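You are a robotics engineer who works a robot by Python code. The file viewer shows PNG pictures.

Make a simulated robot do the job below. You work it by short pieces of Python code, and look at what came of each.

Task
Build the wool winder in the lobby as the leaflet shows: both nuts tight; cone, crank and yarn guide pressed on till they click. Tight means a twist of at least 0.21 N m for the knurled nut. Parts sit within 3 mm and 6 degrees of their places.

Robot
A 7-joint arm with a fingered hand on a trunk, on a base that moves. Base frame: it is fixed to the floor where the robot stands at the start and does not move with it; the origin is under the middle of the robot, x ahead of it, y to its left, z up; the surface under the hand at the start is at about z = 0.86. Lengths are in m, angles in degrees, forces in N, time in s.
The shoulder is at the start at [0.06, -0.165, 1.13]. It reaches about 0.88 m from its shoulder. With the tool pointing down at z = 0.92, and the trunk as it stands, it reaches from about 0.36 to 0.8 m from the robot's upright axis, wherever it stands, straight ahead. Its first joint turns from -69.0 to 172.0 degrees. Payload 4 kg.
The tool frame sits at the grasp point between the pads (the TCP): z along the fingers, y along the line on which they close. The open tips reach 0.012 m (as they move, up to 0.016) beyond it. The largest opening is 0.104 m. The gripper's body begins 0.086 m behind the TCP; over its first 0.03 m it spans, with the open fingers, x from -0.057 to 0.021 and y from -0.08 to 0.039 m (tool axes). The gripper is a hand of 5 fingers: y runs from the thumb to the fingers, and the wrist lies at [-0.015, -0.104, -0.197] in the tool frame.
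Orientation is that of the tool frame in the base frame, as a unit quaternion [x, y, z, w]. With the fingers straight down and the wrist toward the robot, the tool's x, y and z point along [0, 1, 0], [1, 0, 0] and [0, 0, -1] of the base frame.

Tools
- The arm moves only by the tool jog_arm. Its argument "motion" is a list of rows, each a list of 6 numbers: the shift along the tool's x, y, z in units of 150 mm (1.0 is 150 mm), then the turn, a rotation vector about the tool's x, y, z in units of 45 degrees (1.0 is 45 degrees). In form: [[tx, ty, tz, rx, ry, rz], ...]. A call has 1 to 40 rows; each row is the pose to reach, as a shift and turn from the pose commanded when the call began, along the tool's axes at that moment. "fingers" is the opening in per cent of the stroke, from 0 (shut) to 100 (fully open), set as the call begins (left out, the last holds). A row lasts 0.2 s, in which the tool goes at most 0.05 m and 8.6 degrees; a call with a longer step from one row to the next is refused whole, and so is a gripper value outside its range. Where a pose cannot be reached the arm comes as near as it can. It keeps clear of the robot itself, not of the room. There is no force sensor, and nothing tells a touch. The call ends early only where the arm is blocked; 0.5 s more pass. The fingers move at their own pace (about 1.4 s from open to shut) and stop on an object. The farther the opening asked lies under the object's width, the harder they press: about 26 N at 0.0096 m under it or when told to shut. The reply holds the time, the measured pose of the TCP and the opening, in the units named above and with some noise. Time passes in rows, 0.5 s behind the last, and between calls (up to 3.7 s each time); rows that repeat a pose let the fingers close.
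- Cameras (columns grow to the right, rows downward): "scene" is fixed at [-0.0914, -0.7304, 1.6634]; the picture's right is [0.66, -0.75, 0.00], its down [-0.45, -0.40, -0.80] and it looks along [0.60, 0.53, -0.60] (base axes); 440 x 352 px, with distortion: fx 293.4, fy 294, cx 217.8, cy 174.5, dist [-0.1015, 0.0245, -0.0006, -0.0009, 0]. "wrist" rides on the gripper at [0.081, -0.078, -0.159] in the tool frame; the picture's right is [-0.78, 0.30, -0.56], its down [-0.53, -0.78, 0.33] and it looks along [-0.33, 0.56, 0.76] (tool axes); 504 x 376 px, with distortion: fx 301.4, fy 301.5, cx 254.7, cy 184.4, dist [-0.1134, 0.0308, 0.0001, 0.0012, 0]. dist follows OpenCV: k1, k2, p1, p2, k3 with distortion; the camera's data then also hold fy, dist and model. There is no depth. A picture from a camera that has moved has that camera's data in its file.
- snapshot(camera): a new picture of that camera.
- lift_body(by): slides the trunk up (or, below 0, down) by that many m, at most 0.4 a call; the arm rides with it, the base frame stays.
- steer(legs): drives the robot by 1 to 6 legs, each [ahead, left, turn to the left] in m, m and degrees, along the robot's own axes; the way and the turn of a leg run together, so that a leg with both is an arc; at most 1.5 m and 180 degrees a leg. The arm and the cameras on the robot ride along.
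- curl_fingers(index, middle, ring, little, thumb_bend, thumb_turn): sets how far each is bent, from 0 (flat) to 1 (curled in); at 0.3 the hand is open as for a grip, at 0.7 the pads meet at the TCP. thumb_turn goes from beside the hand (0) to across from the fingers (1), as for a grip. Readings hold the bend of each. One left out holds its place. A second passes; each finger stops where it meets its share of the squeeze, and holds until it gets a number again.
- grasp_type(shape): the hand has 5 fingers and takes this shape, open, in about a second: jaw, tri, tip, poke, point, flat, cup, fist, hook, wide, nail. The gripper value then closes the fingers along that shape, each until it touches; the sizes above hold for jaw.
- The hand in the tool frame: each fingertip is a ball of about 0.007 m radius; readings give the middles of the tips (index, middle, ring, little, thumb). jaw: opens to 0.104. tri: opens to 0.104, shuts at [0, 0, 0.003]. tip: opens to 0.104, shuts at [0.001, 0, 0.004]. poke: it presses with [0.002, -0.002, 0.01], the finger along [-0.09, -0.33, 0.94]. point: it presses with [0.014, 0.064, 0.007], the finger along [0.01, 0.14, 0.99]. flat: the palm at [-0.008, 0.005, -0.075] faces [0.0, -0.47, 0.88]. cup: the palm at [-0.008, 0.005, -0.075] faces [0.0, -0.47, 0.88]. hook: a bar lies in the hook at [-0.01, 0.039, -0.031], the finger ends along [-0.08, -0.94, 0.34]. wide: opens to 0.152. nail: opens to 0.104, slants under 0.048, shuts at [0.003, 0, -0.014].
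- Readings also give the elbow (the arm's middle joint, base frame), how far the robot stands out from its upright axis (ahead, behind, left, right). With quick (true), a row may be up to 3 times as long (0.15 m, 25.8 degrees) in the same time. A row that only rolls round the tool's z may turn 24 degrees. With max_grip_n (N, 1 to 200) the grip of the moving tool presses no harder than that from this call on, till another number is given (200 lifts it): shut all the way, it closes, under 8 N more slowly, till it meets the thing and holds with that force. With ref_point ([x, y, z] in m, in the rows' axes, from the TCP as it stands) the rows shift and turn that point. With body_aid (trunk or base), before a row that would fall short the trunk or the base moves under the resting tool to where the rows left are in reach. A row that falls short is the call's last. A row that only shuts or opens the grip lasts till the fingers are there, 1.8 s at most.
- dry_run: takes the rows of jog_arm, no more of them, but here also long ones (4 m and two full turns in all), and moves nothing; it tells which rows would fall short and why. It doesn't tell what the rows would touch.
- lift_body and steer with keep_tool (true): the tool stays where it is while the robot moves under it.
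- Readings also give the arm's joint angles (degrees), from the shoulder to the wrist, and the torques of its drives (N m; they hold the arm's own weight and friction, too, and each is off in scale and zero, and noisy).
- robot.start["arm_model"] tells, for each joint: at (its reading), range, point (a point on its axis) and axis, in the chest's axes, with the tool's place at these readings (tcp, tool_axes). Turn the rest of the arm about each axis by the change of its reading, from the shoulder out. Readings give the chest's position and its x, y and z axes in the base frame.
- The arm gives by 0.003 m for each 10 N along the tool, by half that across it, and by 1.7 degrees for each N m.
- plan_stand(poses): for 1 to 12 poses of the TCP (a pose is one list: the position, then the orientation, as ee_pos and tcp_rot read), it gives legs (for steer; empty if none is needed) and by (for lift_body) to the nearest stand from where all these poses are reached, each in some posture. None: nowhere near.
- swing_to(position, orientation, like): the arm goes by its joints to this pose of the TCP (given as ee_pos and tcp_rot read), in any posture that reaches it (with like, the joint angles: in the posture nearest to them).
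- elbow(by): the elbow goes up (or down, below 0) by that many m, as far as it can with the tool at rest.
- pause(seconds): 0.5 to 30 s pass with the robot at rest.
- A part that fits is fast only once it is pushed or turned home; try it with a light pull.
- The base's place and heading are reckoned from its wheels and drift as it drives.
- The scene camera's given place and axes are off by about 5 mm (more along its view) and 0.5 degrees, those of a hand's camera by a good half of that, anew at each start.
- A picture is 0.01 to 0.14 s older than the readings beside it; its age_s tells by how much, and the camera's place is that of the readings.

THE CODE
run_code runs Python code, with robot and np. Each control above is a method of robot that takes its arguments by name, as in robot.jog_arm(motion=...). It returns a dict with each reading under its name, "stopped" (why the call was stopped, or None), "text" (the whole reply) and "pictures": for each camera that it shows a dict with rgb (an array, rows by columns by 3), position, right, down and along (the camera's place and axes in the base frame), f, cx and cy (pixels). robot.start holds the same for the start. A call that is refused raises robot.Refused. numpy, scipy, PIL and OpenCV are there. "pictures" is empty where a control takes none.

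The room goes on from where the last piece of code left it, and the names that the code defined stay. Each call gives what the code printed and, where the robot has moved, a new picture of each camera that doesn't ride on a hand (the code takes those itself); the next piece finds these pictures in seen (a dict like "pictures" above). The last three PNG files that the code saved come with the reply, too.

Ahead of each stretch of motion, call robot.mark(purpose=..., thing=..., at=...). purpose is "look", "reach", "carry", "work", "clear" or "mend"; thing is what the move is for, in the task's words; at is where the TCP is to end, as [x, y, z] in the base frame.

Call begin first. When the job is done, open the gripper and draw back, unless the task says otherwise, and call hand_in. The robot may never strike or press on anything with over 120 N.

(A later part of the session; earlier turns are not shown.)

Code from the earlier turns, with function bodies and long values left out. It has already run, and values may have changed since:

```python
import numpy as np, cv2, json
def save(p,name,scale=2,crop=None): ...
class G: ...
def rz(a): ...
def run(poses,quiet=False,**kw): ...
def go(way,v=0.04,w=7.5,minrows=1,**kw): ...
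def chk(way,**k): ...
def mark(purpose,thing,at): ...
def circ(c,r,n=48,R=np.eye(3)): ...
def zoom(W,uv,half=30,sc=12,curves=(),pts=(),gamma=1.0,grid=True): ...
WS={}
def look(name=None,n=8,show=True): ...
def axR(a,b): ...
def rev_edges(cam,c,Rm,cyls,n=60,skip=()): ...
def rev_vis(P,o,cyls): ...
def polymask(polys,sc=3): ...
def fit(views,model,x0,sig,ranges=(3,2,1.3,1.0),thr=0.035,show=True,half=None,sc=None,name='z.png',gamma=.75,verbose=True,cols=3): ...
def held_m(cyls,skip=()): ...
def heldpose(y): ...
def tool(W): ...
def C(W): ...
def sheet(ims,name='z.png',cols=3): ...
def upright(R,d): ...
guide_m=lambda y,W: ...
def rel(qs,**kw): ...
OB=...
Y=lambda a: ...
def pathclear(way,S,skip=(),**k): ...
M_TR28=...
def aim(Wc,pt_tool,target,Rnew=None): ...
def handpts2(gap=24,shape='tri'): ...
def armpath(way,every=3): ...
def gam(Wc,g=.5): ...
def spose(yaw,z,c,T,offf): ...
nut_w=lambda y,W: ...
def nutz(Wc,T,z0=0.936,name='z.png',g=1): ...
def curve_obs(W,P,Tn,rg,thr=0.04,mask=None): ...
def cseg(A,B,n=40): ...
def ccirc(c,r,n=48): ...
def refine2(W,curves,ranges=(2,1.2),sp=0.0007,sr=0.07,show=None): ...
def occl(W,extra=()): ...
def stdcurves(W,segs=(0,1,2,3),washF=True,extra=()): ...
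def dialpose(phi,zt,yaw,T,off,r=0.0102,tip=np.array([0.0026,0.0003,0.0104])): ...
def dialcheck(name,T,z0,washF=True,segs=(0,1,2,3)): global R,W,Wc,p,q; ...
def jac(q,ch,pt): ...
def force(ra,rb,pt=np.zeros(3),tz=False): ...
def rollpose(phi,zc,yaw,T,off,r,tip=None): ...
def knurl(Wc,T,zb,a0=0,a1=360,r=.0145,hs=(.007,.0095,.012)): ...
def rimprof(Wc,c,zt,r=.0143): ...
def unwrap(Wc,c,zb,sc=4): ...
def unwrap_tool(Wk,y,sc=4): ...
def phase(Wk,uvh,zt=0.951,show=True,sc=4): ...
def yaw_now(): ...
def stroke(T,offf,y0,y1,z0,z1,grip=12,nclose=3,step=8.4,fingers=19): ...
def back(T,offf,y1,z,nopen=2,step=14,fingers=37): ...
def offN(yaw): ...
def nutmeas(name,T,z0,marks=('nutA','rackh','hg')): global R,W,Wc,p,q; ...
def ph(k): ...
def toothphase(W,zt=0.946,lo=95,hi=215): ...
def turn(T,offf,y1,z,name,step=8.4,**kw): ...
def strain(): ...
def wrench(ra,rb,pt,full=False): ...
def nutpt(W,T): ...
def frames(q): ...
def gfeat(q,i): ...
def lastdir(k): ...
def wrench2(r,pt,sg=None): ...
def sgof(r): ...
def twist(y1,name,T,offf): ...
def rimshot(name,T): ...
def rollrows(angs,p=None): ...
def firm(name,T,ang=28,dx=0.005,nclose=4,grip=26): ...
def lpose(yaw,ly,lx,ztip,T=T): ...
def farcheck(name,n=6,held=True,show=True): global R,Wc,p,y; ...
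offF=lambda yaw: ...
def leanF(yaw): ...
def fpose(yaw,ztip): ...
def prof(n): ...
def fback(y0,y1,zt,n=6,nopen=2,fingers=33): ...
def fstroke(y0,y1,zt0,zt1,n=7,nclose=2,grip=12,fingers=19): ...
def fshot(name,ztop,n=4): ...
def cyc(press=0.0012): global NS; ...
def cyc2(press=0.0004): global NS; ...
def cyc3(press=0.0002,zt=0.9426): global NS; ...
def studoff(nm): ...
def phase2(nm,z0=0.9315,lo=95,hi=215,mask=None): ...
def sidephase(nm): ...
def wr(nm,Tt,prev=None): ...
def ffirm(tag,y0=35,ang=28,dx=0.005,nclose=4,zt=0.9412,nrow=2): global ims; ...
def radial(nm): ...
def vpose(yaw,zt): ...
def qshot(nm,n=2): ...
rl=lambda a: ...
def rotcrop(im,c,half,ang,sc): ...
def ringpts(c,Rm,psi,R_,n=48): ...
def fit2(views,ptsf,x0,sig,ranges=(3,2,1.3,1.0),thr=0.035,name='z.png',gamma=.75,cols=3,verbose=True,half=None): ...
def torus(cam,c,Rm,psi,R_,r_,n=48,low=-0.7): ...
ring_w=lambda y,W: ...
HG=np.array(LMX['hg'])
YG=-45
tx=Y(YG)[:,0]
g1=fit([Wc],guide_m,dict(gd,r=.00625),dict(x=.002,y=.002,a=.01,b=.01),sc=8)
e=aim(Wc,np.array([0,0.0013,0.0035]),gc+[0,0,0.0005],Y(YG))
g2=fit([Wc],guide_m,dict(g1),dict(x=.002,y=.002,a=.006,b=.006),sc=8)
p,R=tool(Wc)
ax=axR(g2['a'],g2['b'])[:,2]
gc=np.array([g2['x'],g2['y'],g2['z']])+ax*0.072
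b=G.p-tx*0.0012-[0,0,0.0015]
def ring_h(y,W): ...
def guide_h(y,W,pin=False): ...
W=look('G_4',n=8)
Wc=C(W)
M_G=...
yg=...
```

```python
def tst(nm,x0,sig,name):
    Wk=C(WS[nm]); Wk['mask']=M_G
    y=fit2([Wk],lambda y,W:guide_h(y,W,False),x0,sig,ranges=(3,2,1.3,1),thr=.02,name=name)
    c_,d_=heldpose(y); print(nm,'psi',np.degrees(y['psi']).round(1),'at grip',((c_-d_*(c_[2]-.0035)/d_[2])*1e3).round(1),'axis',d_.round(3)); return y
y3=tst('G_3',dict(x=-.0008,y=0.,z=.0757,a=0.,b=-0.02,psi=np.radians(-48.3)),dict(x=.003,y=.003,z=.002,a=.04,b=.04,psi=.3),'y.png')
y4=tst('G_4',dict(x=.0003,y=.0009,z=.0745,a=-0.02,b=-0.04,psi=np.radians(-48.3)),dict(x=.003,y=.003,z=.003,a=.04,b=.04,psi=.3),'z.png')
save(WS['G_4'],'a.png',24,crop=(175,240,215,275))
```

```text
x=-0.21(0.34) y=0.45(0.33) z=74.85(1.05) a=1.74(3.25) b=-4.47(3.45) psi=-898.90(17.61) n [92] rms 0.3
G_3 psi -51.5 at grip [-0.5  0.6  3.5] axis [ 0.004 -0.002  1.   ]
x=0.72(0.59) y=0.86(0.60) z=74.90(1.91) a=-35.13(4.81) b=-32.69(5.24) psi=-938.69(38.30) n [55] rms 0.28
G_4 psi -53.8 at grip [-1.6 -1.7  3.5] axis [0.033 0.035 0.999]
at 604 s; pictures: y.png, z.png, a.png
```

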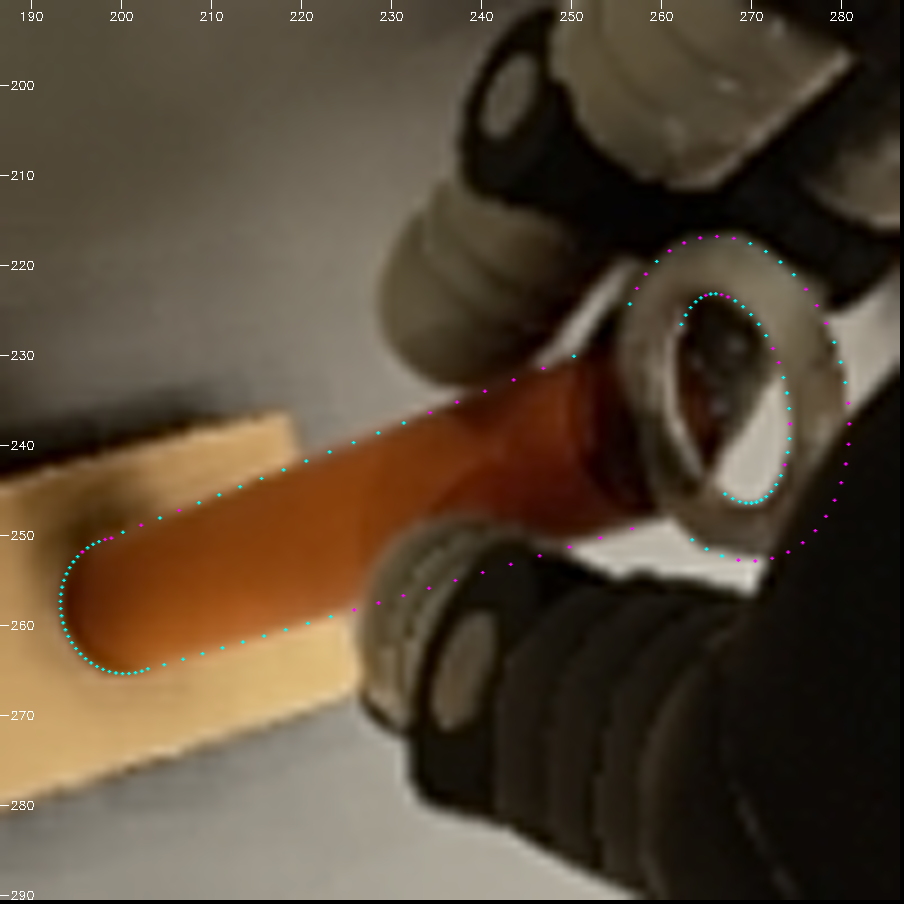

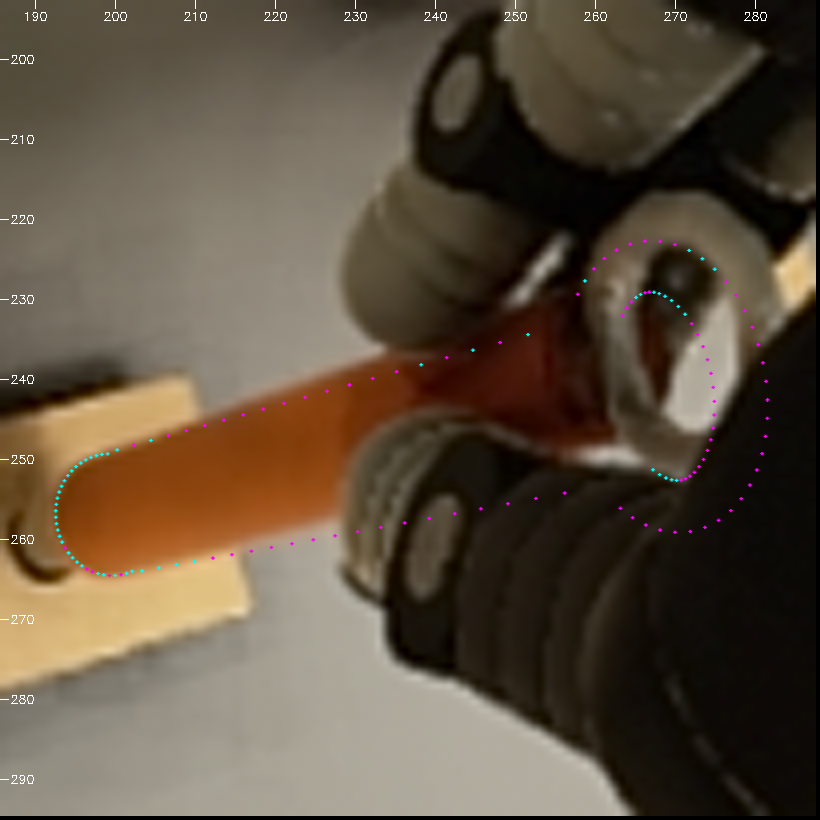

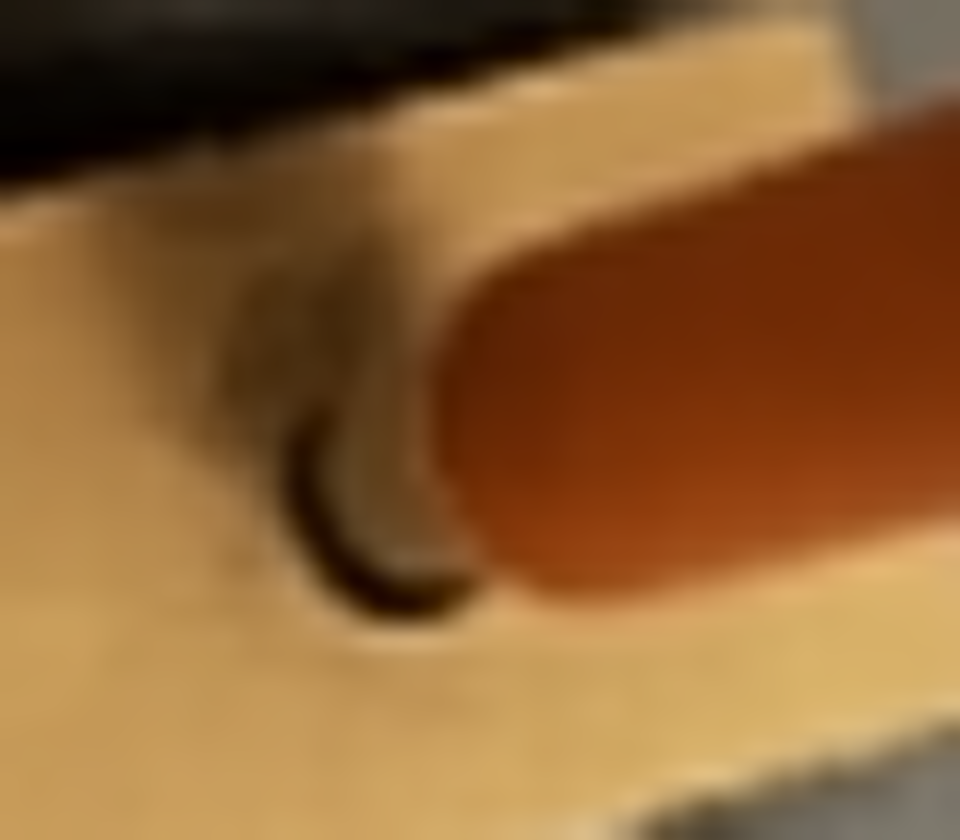

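```python
y4=tst('G_4',dict(x=.0002,y=.0008,z=.0749,a=0.007,b=-0.026,psi=np.radians(-51)),dict(x=.002,y=.002,z=.0015,a=.03,b=.03,psi=.2),'z.png')
Wk=C(WS['G_4']); Wk['mask']=M_G
yp=fit2([Wk],lambda y,W:guide_h(y,W,True),dict(y4,rp=.004,Lp=.0125),dict(Lp=.001),ranges=(1,),thr=.02,name='y.png')
```

```text
x=0.81(0.35) y=0.61(0.35) z=74.62(1.12) a=11.70(3.59) b=-38.14(3.38) psi=-948.31(29.97) n [81] rms 0.28
G_4 psi -54.3 at grip [-1.9  1.4  3.5] axis [ 0.038 -0.012  0.999]
Lp=13.36(0.36) n [110] rms 0.31
at 604 s; pictures: z.png, y.png
```

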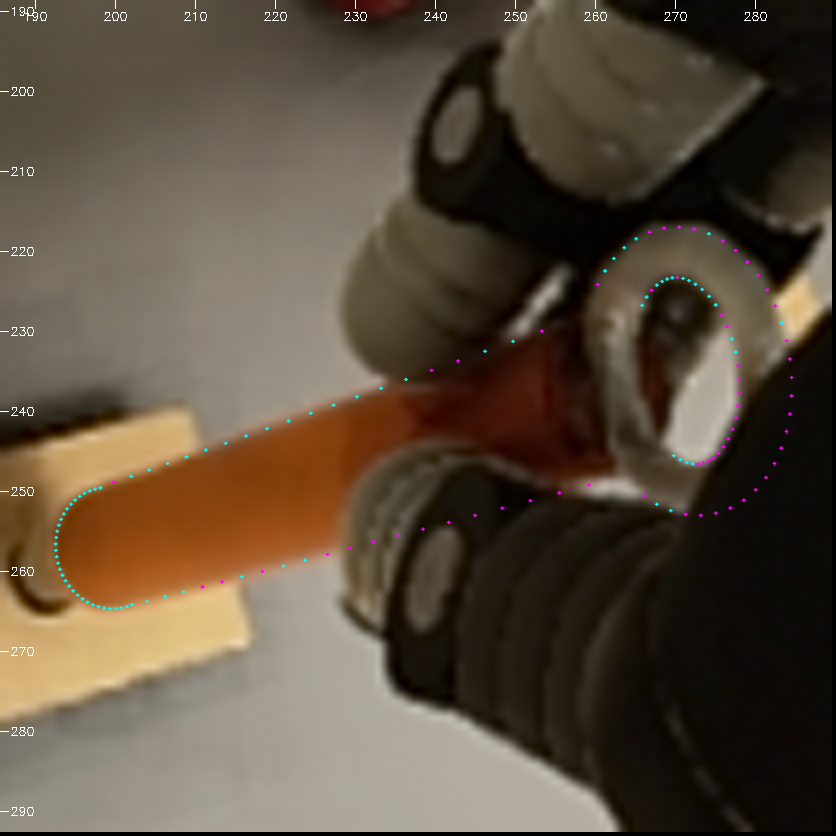

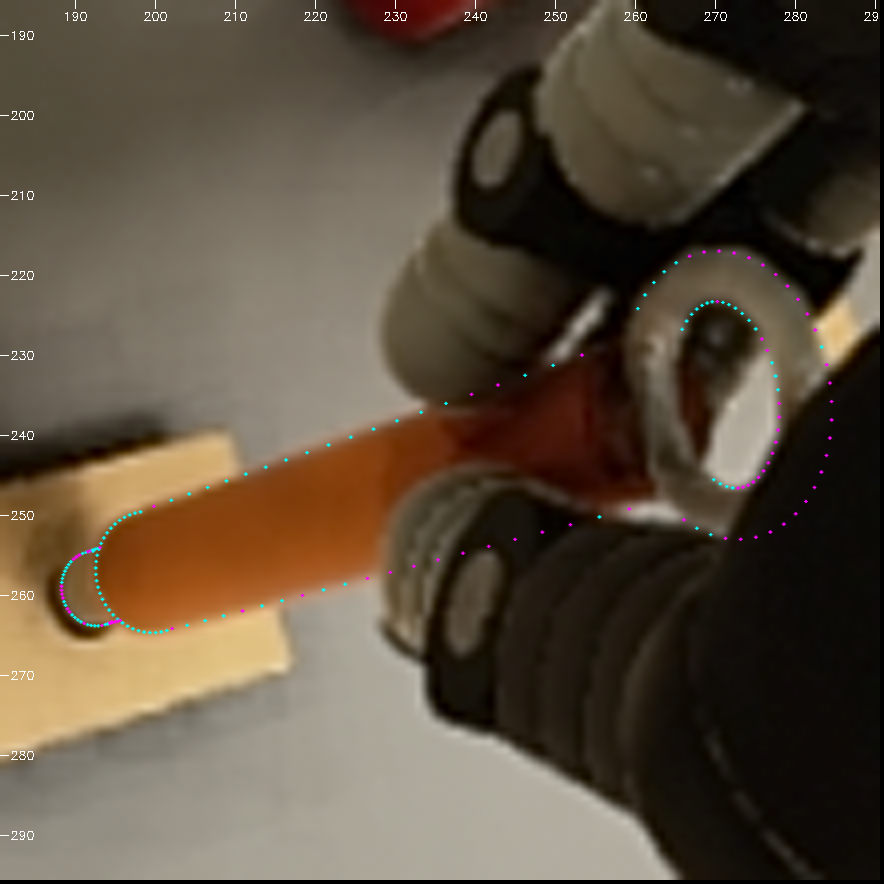

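```python
def gtip(y,Lp=.0134):
    c_,d_=heldpose(y); return c_+d_*Lp,d_
tipg,dg=gtip(y4)
GS=np.array([[*(tipg-dg*s),.0063] for s in np.linspace(0.004,0.098,10)])
SG=np.vstack([handpts2(8),GS])
Rw=upright(Y(49),dg); pe=HG+[0,0,.006]-Rw@tipg-np.array([-.0004,.0008,.0012]); Re=G.rfix.T@Rw
way=[(np.array([0.513,-0.028,0.988]),G.rfix.T@Y(-40)),(np.array([0.487,-0.17,1.025]),G.rfix.T@Y(-5)),(np.array([0.497,-0.33,1.040]),G.rfix.T@Y(30)),(np.array([0.515,-0.408,1.035]),Re),(pe+[-.001,-.001,0.025],Re),(pe,Re)]
pathclear(way,SG); r=chk(way); armpath(way,4); print(pe)
```

```text
[(7.0, 'br3'), (10.4, 'disc'), (18.5, 'shelf'), (20.2, 'black'), (21.1, 'br4'), (21.2, 'br2'), (28.4, 'bracket')]
15 every row is in reach

[  92.   23. -104.  109.   59. -100.  127.] 0.0 elbow [ 0.38 -0.28  1.26] wrist [0.43 0.03 1.18]
[ 93.  57. -99. 129.  50. -81.  88.] 0.0 elbow [ 0.27 -0.44  1.25] wrist [ 0.38 -0.14  1.22]
[ 82.  82. -84. 118.  77. -54.  20.] 0.0 elbow [ 0.13 -0.5   1.24] wrist [ 0.4  -0.33  1.24]
[ 73.  81. -73.  86. 115. -63. -52.] 0.0 elbow [ 0.13 -0.5   1.23] wrist [ 0.45 -0.49  1.23]
[ 63.  78. -69.  81. 116. -59. -58.] 0.0 elbow [ 0.14 -0.49  1.21]
[ 0.525  -0.418   0.9805]
at 604 s; pictures: scene
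```

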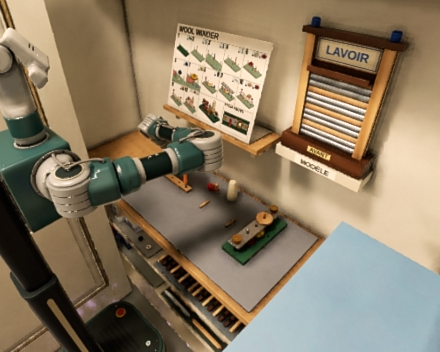

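```python
mark('carry','yarn guide',pe)
go(way,v=0.033,w=6.5)
W=look('G_5',n=8); W['mask']=M_G
def gcheck(name,y0,n=8,pin=True,hg=False,sig=None):
    global Wc,p,R
    W=WS[name]; W['mask']=M_G
    ex=[((HG[0],HG[1]),.009,.885,.99),((.6053,-.3817),.016,.931,.947)]
    cv=[c for c in stdcurves(W,washF=False,extra=ex) if hg or c[0]!='hg']
    Wc=refine2(W,cv,ranges=(3,2,1.2),show='r.png'); Wc['mask']=M_G; p,R=tool(Wc)
    y=fit2([Wc],lambda y,W:guide_h(y,W,pin),dict(y0,rp=.004,Lp=.0134),sig or dict(x=.002,y=.002,z=.0007,a=.02,b=.02,psi=.1),ranges=(3,2,1.3,1),thr=.02)
    t_,d_=gtip(y); Rm=R@np.diag([1,-1,-1.])@axR(y['a'],y['b']); u=Rm@[np.cos(y['psi']),np.sin(y['psi']),0]
    print('off',((p-G.p)*1e3).round(2),'pin tip-hole',((p+R@t_-HG)*1e3).round(2),'axis',(R@d_).round(3),'ring dir',np.degrees(np.arctan2(u[1],u[0])).round(1),(np.array(W['r']['fingertips'])[[0,1,4]]*1e3).round(1).tolist())
    wrench2(W['r'],np.array([0,0,.04])); return y
y5=gcheck('G_5',y4)
```

```text
t 607.8 stop None pos [ 0.5227 -0.4183  0.9839] err mm [-2.3 -0.3  3.4] rot [-0.5 -0.2 -0.1] gap 0.005 q [92.9, 79.6, -104.0, 83.1, 122.4, -53.5, -59.3]
tool [ 0.523  -0.4178  0.984 ] off mm [-2.04  0.25  3.48] rot [-0.51 -0.17  0.  ]
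refine d [ 0.6  -0.51 -0.47 -0.07 -0.    0.02] sd [0.33 0.26 0.27] {'p0': (32, 0.09, 0.15), 'p2': (23, 0.03, 0.13), 's0': (4, 0.09, 0.11), 's1': (18, -0.09, 0.17), 's2': (6, -0.13, 0.2), 's3': (17, 0.02, 0.16), 'disc': (19, -0.34, 0.53)}
x=0.34(0.22) y=-0.42(0.23) z=74.32(0.65) a=29.34(2.64) b=-27.04(2.70) psi=-992.36(39.61) n [101] rms 0.41
off [-1.43 -0.41  3.01] pin tip-hole [-1.22 -3.3   8.14] axis [-0.001 -0.029 -1.   ] ring dir 82.1 [[8.8, 5.0, 3.6], [-9.6, 8.7, 4.6], [0.9, -11.0, 2.3]]
F [-0.2 -0.2  0. ] Mz 0.041 sd [0.52 0.44 0.78 0.07] res [ 0.36  0.26 -0.01  0.48 -0.1   0.02  0.02]
at 608 s; pictures: scene, w.png, r.png, z.png
```

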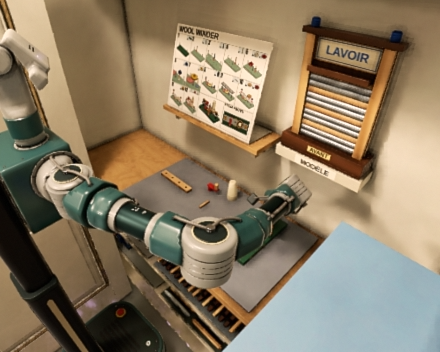

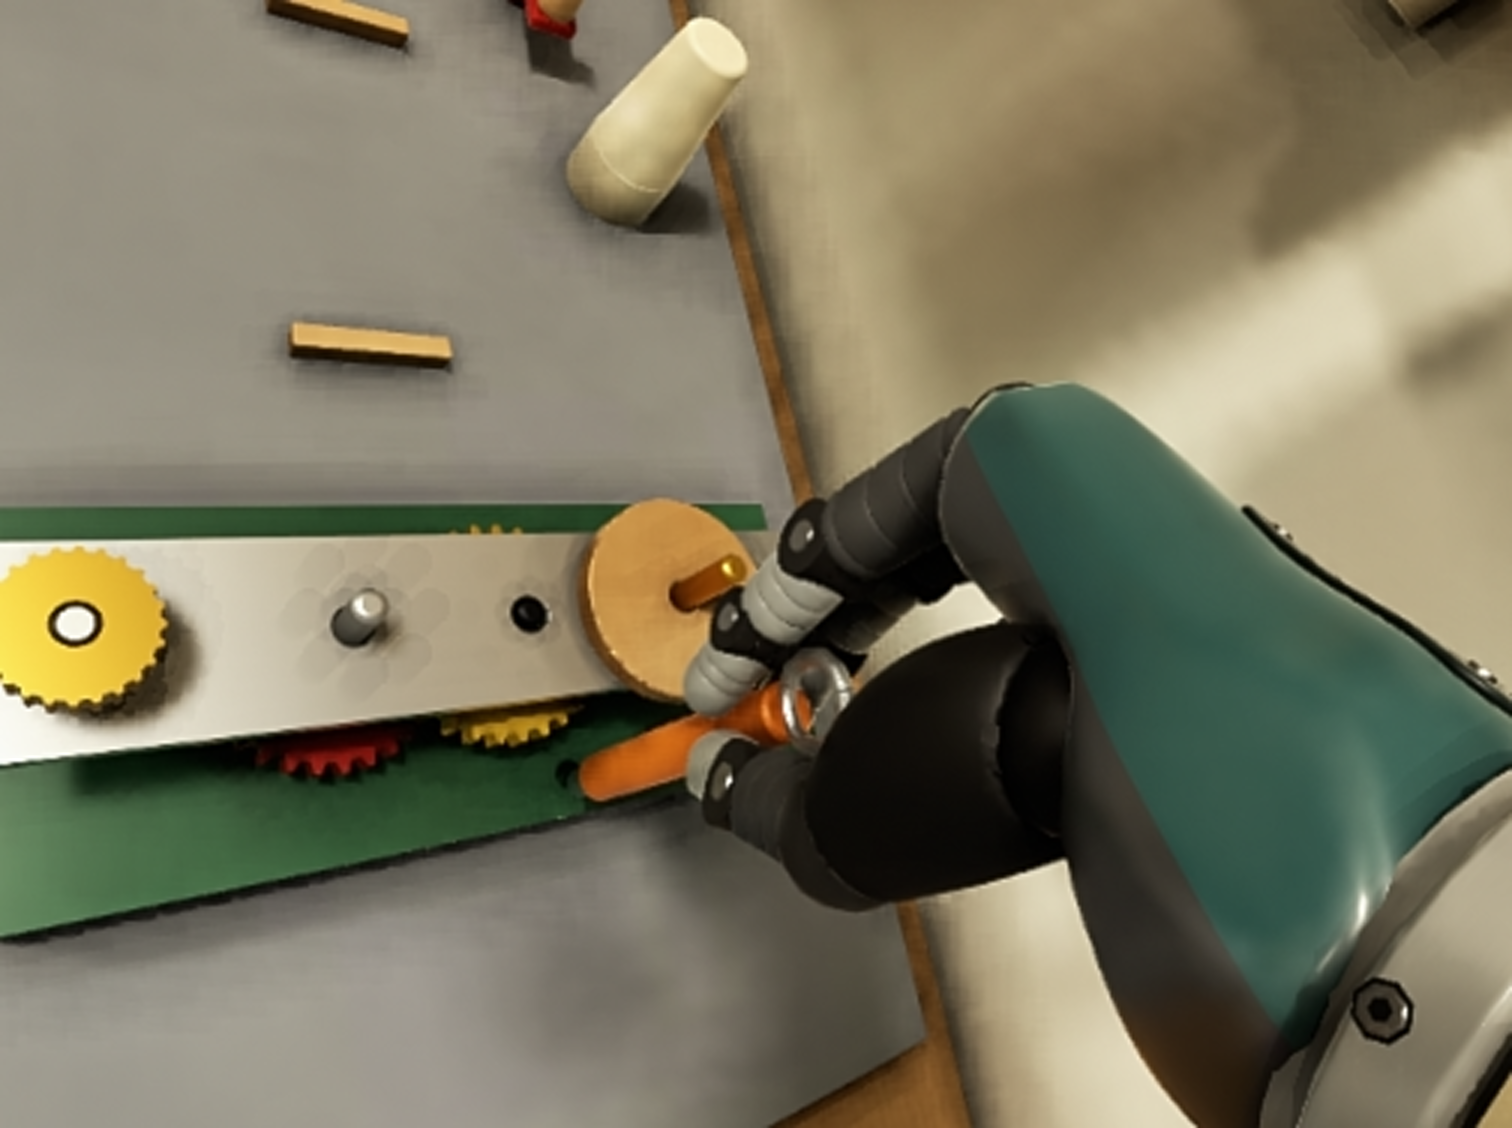

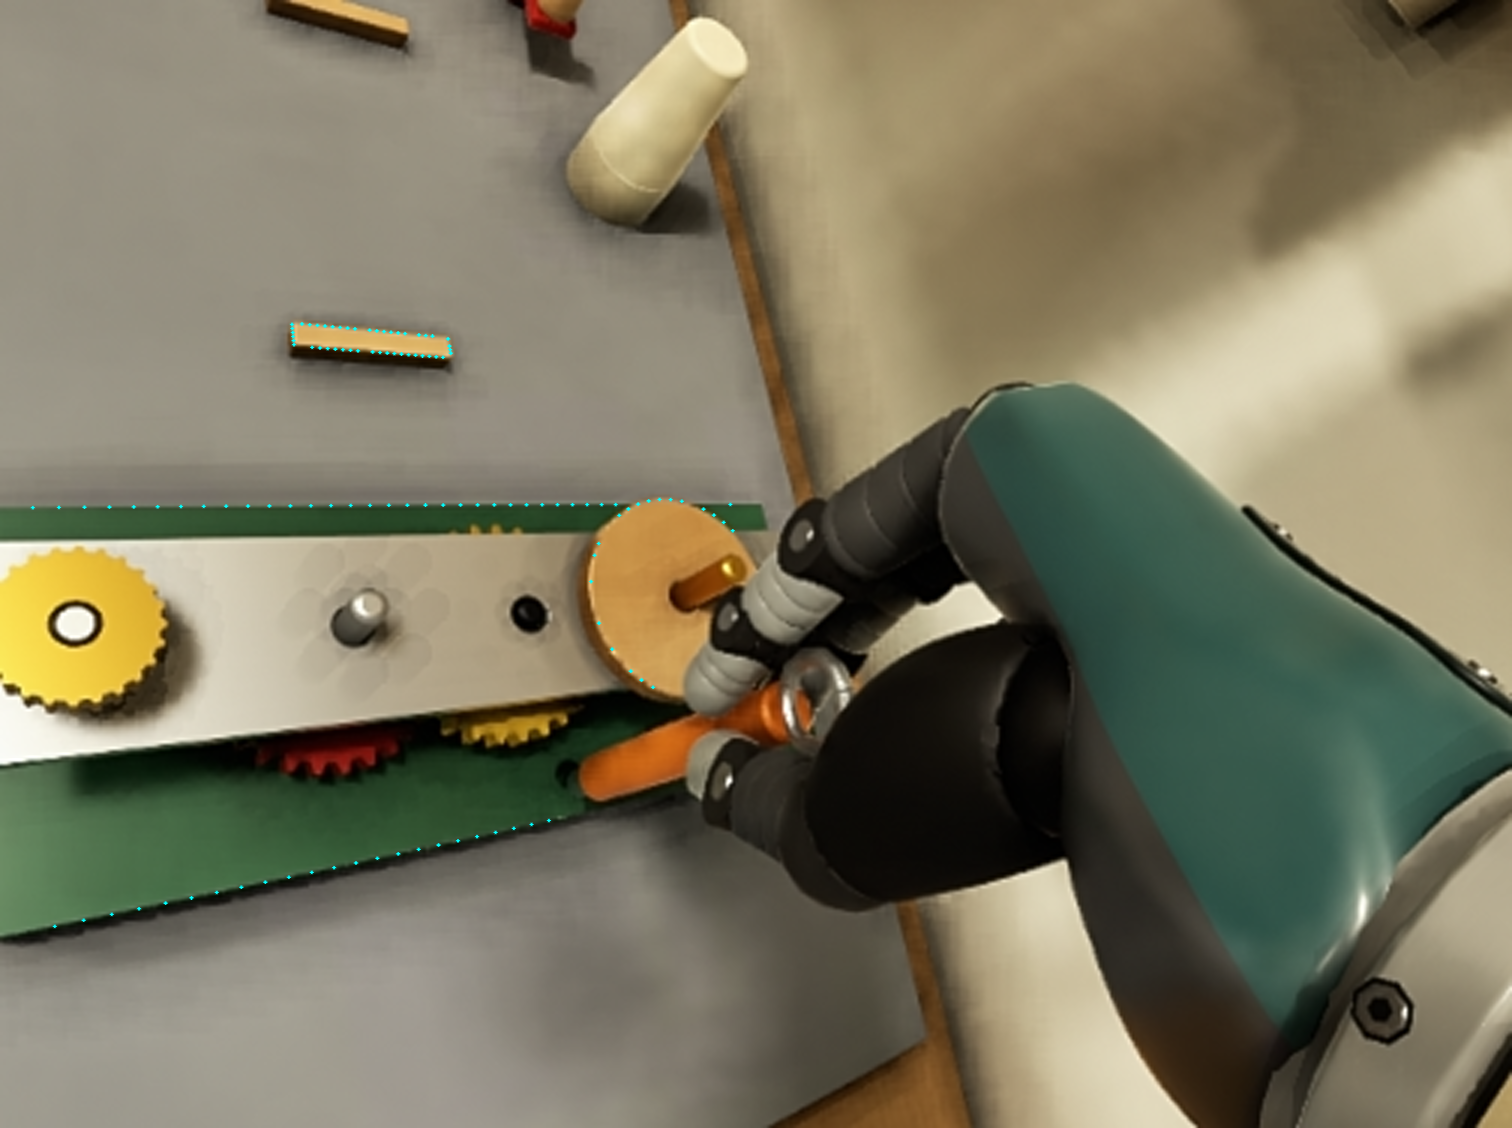

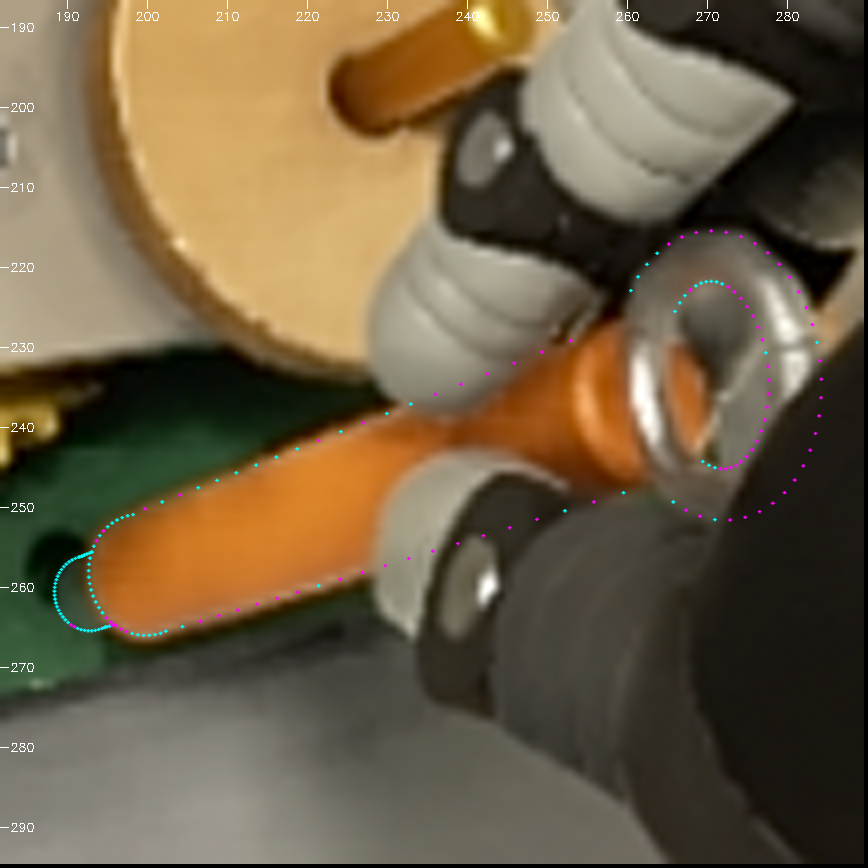

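```python
im0=zoom(Wc,(192,259),12,30,[(circ(HG,.0042),(255,255,0))],gamma=.45)
t5,d5=gtip(y5)
Rn=rz(4.0)@upright(R,d5)
e=aim(Wc,t5,HG+[0,0,.0022],Rn); print((e[0]-G.p)*1e3)
go([e],v=0.003,w=2,minrows=3)
W=look('G_6',n=8,show=False); y6=gcheck('G_6',y5)
sheet([im0,zoom(Wc,(192,259),12,30,[(circ(HG,.0042),(255,255,0))],gamma=.45)],'r.png',2)
```

```text
[ 1.1513  0.595  -5.9105]
t 608.9 stop None pos [ 0.5251 -0.4189  0.9767] err mm [-1.1 -1.5  2.1] rot [-0.3 -0.1  0.2] gap 0.003 q [90.7, 77.7, -103.1, 78.9, 128.0, -56.2, -67.1]
tool [ 0.5263 -0.4178  0.977 ] off mm [ 0.11 -0.37  2.4 ] rot [-0.28 -0.16  0.08]
refine d [ 0.32  0.14 -0.87 -0.07 -0.03  0.08] sd [0.34 0.25 0.29] {'p0': (22, 0.07, 0.17), 'p2': (23, 0.18, 0.23), 's0': (5, -0.24, 0.13), 's1': (18, -0.06, 0.15), 's2': (6, -0.24, 0.18), 's3': (19, 0.05, 0.13), 'disc': (12, 0.15, 0.59)}
x=-0.17(0.24) y=-0.63(0.22) z=74.05(0.67) a=37.23(3.00) b=-22.10(2.89) psi=-971.66(46.02) n [82] rms 0.44
off [ 0.49 -0.26  1.56] pin tip-hole [ 2.14 -0.13  1.03] axis [-0.001 -0.006 -1.   ] ring dir 87.5 [[9.6, 5.8, 4.3], [-9.6, 8.7, 4.6], [0.9, -11.0, 2.3]]
F [ 0.2 -0.2 -0.4] Mz 0.022 sd [0.5  0.45 0.76 0.07] res [-0.52  0.08  0.15 -0.1   0.03 -0.   -0.01]
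at 609 s; pictures: scene, z.png, r.png
```

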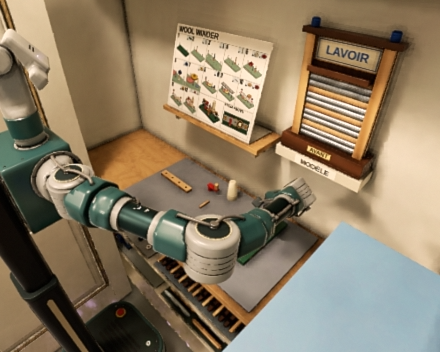

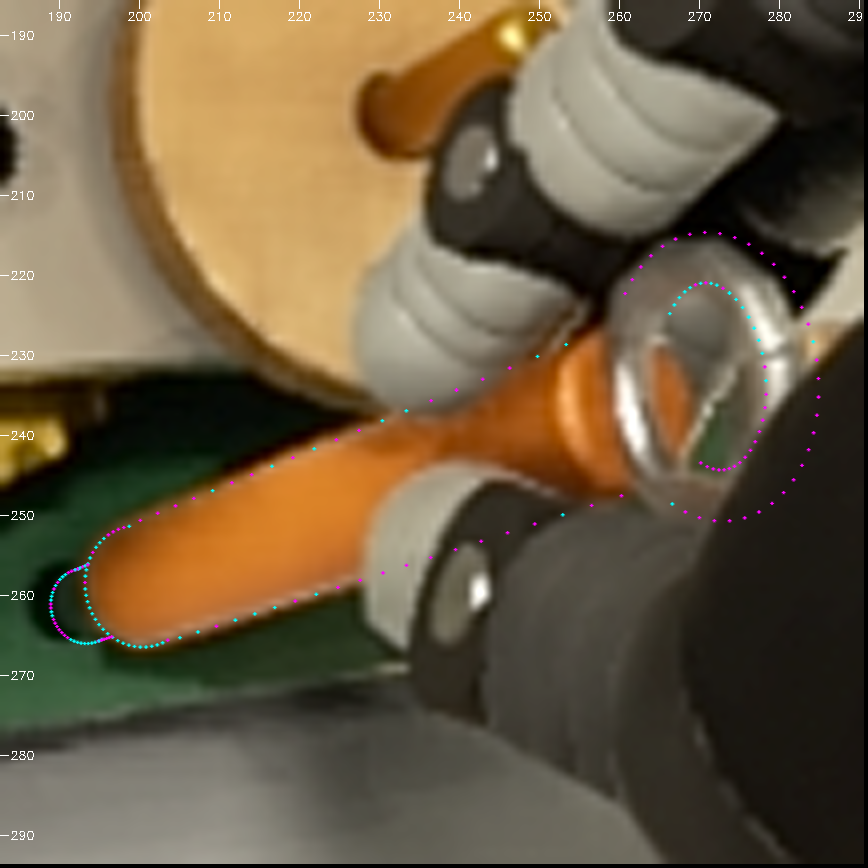

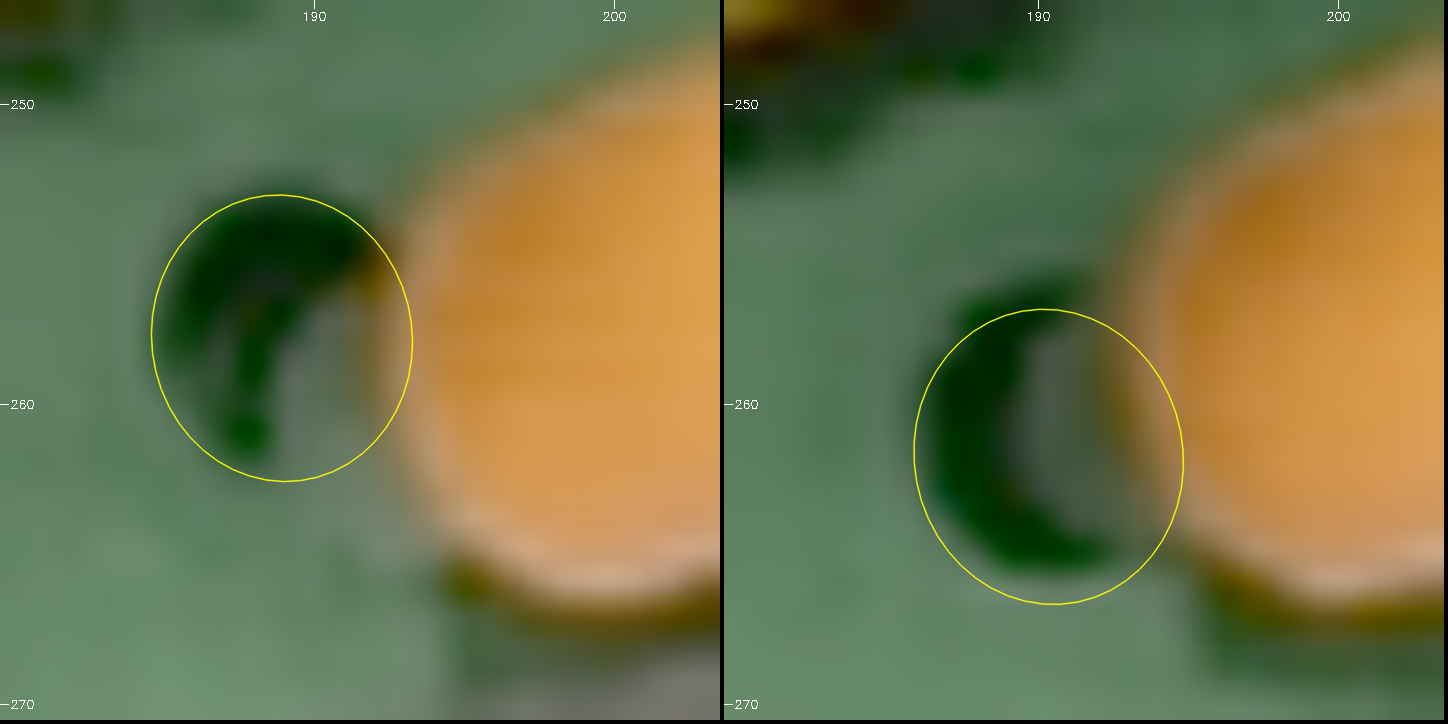

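```python
def holearc(y,W,a0=95,a1=265):
    a=np.radians(np.linspace(a0,a1,30)); return np.c_[y['x']+y['r']*np.cos(a),y['y']+y['r']*np.sin(a),0*a+HG[2]],np.c_[-np.sin(a),np.cos(a),0*a],np.ones(30,bool)
def holefit(Wc,a0=95,a1=265,name='y.png'):
    Wg=gam(Wc,.5); Wg['mask']=None
    return fit2([Wg],lambda y,W:holearc(y,W,a0,a1),dict(x=HG[0]+.0002,y=HG[1]+.0006,r=.0042),dict(x=.001,y=.001,r=.0001),ranges=(1,1,.8),thr=.015,name=name,gamma=1,half=10)
h6=holefit(Wc)
y6=fit2([Wc],lambda y,W:guide_h(y,W,False),dict(y5,x=y5['x']+.0003,rp=.004,Lp=.0134),dict(x=.002,y=.002,z=.0005,a=.02,b=.02,psi=.1),ranges=(2,1.5,1.3,1),thr=.02)
t6,d6=gtip(y6); print('tip-hole',((p+R@t6-[h6['x'],h6['y'],HG[2]])*1e3).round(2),R@d6)
```

```text
x=527.44(0.17) y=-416.69(0.13) r=4.20(0.09) n [27] rms 0.14
x=-0.17(0.21) y=-0.58(0.19) z=74.27(0.48) a=30.25(2.72) b=-18.35(3.02) psi=-969.81(41.35) n [57] rms 0.42
tip-hole [ 1.97 -0.81  0.81] [ 0.006  -0.0023 -1.    ]
at 609 s; pictures: y.png, z.png
```

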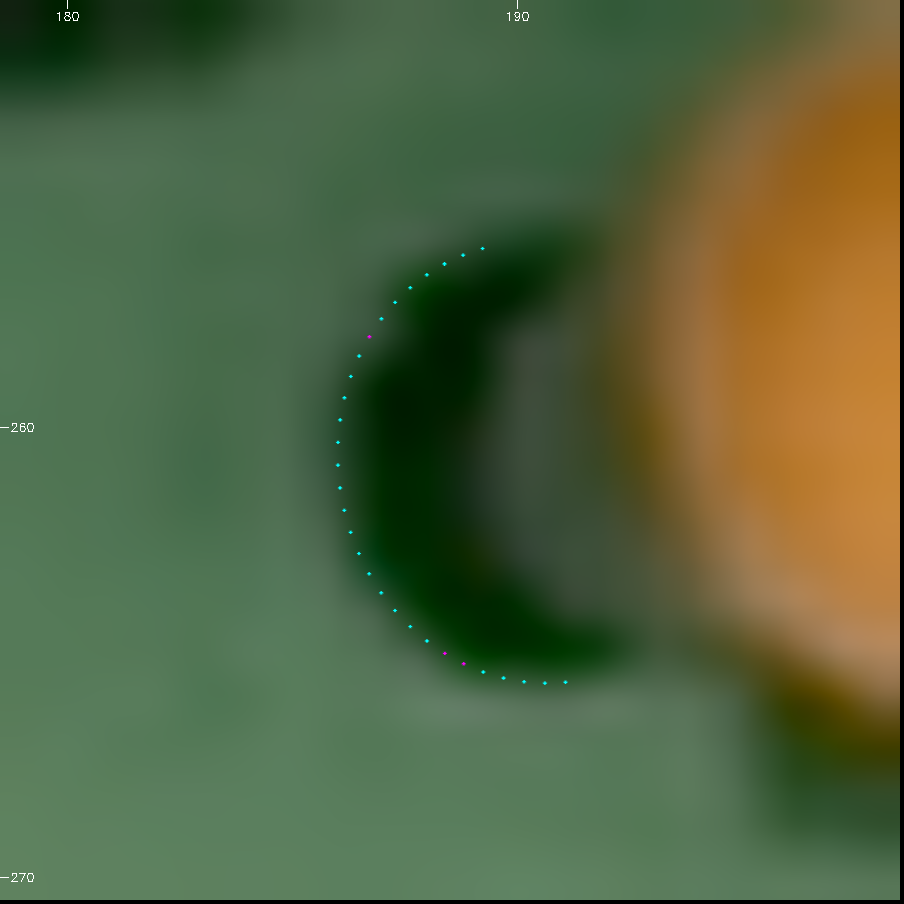

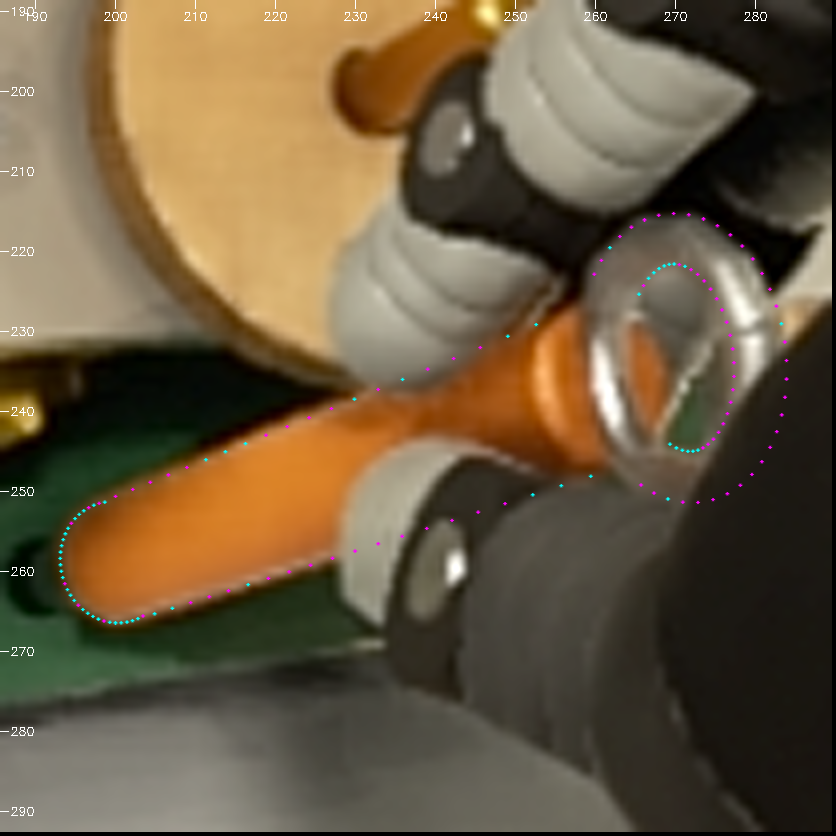

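```python
rel([(-1.4,0.5,0),(-2.0,0.8,-0.5),(-2.0,0.8,-1.5),(-1.9,0.8,-2.8),(-1.9,0.8,-4.2)])
W=look('G_7',n=8,show=False); y7=gcheck('G_7',y6,pin=False,sig=dict(x=.002,y=.002,z=.002,a=.02,b=.02,psi=.1))
sheet([zoom(Wc,(192,259),12,30,[(circ(HG,.0042),(255,255,0))],gamma=.45)],'r.png',2)
```

```text
t 610.2 stop None pos [ 0.5235 -0.4166  0.9753] err mm [-0.8  0.   4.9] rot [-0.1 -0.4 -0.1] gap 0.0039 q [90.3, 77.9, -103.0, 79.3, 128.1, -55.6, -67.2]
tool [ 0.5241 -0.4158  0.9761] off mm [-0.2   0.83  5.72] rot [-0.21 -0.46  0.08]
refine d [ 0.71 -0.2  -1.38 -0.07 -0.02  0.02] sd [0.34 0.25 0.29] {'p0': (21, 0.04, 0.16), 'p2': (21, 0.16, 0.25), 's1': (20, -0.15, 0.16), 's2': (4, 0.02, 0.12), 's3': (18, 0.01, 0.12), 'disc': (7, 0.14, 0.48)}
x=-0.79(0.45) y=-1.45(0.44) z=72.12(1.39) a=41.28(4.60) b=-3.48(4.78) psi=-994.82(35.50) n [60] rms 0.43
off [0.56 0.5  4.36] pin tip-hole [0.85 0.31 1.57] axis [ 0.016 -0.019 -1.   ] ring dir 86.0 [[9.6, 5.8, 4.3], [-9.6, 8.7, 4.6], [0.9, -11.0, 2.3]]
F [-0.3 -0.2  6. ] Mz -0.038 sd [0.5  0.45 0.76 0.07] res [-0.47 -0.17  0.07 -0.35  0.07 -0.02 -0.01]
at 610 s; pictures: scene, z.png, r.png
```

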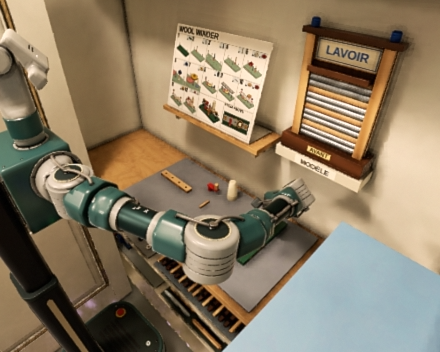

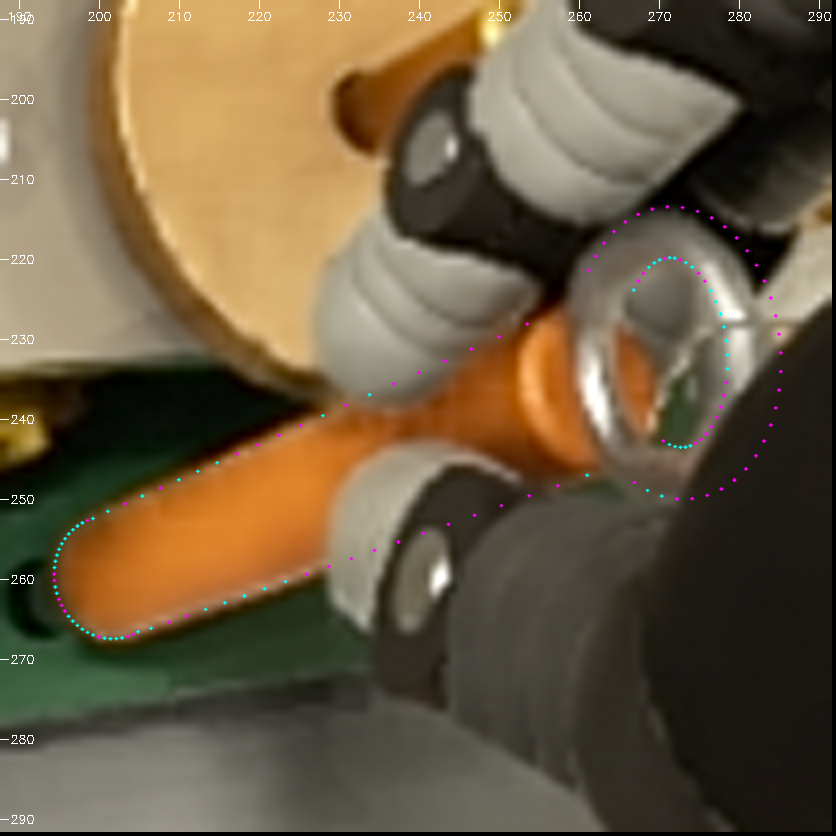

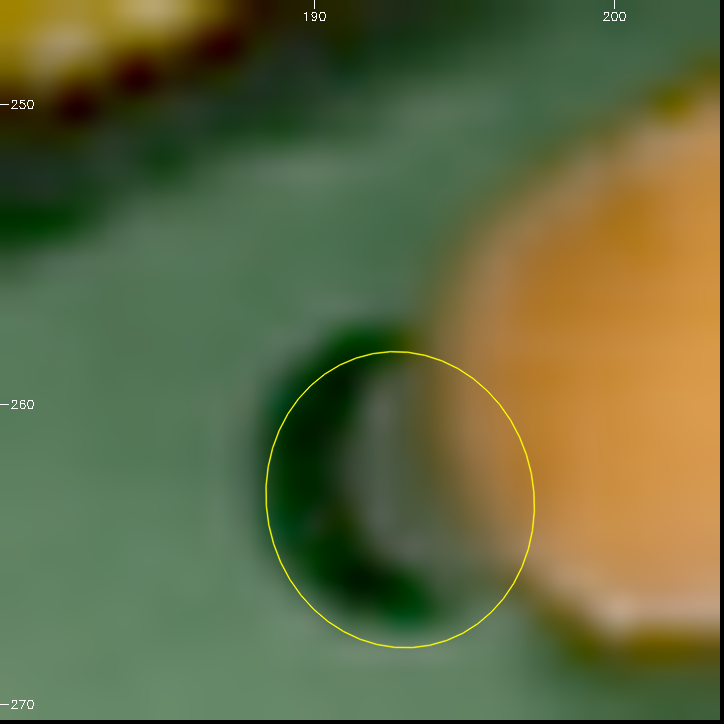

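```python
rel([(0,0,2.2),(-0.2,0,3.8),(-0.5,0,4.0)])
W=look('G_8',n=8,show=False); y8=gcheck('G_8',y6,pin=False,sig=dict(x=.002,y=.002,z=.001,a=.02,b=.02,psi=.1))
h8=holefit(Wc,name=None); t8,d8=gtip(y8); print('tip-hole',((p+R@t8-[h8['x'],h8['y'],HG[2]])*1e3).round(2),R@d8)
sheet([zoom(C(WS[k]),(193,260),10,30,[],gamma=.45) for k in ('G_6','G_7','G_8')],'r.png',3)
```

```text
t 611.2 stop None pos [ 0.5224 -0.4164  0.9754] err mm [-1.4  0.2  1. ] rot [-0.1 -0.2  0. ] gap 0.0052 q [90.4, 78.2, -102.9, 79.6, 127.8, -56.0, -66.9]
tool [ 0.5222 -0.4173  0.9767] off mm [-1.58 -0.61  2.32] rot [-0.27 -0.12  0.05]
refine d [ 1.18  0.04 -1.49 -0.06 -0.04  0.01] sd [0.35 0.26 0.31] {'p0': (22, 0.07, 0.21), 'p2': (18, 0.37, 0.36), 's0': (5, -0.06, 0.16), 's1': (19, -0.09, 0.15), 's2': (5, -0.27, 0.19), 's3': (19, 0.05, 0.14), 'disc': (9, -0.12, 0.83)}
x=-0.07(0.29) y=-1.05(0.29) z=74.16(0.85) a=38.95(3.30) b=-22.29(3.35) psi=-983.96(34.05) n [70] rms 0.46
off [-0.29 -0.7   0.9 ] pin tip-hole [-1.41 -0.02  0.05] axis [-0.003 -0.006 -1.   ] ring dir 86.7 [[7.6, 4.9, 3.3], [-9.6, 8.7, 4.6], [0.6, -11.1, 1.7]]
F [-0.3 -0.3  0.5] Mz 0.051 sd [0.5  0.45 0.76 0.07] res [-0.09  0.48  0.04  0.27 -0.02  0.02  0.  ]
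x=526.76(0.21) y=-417.63(0.13) r=4.20(0.09) n [24] rms 0.2
tip-hole [-1.04  0.15  0.05] [-0.0028 -0.0065 -1.    ]
at 611 s; pictures: scene, z.png, r.png
```

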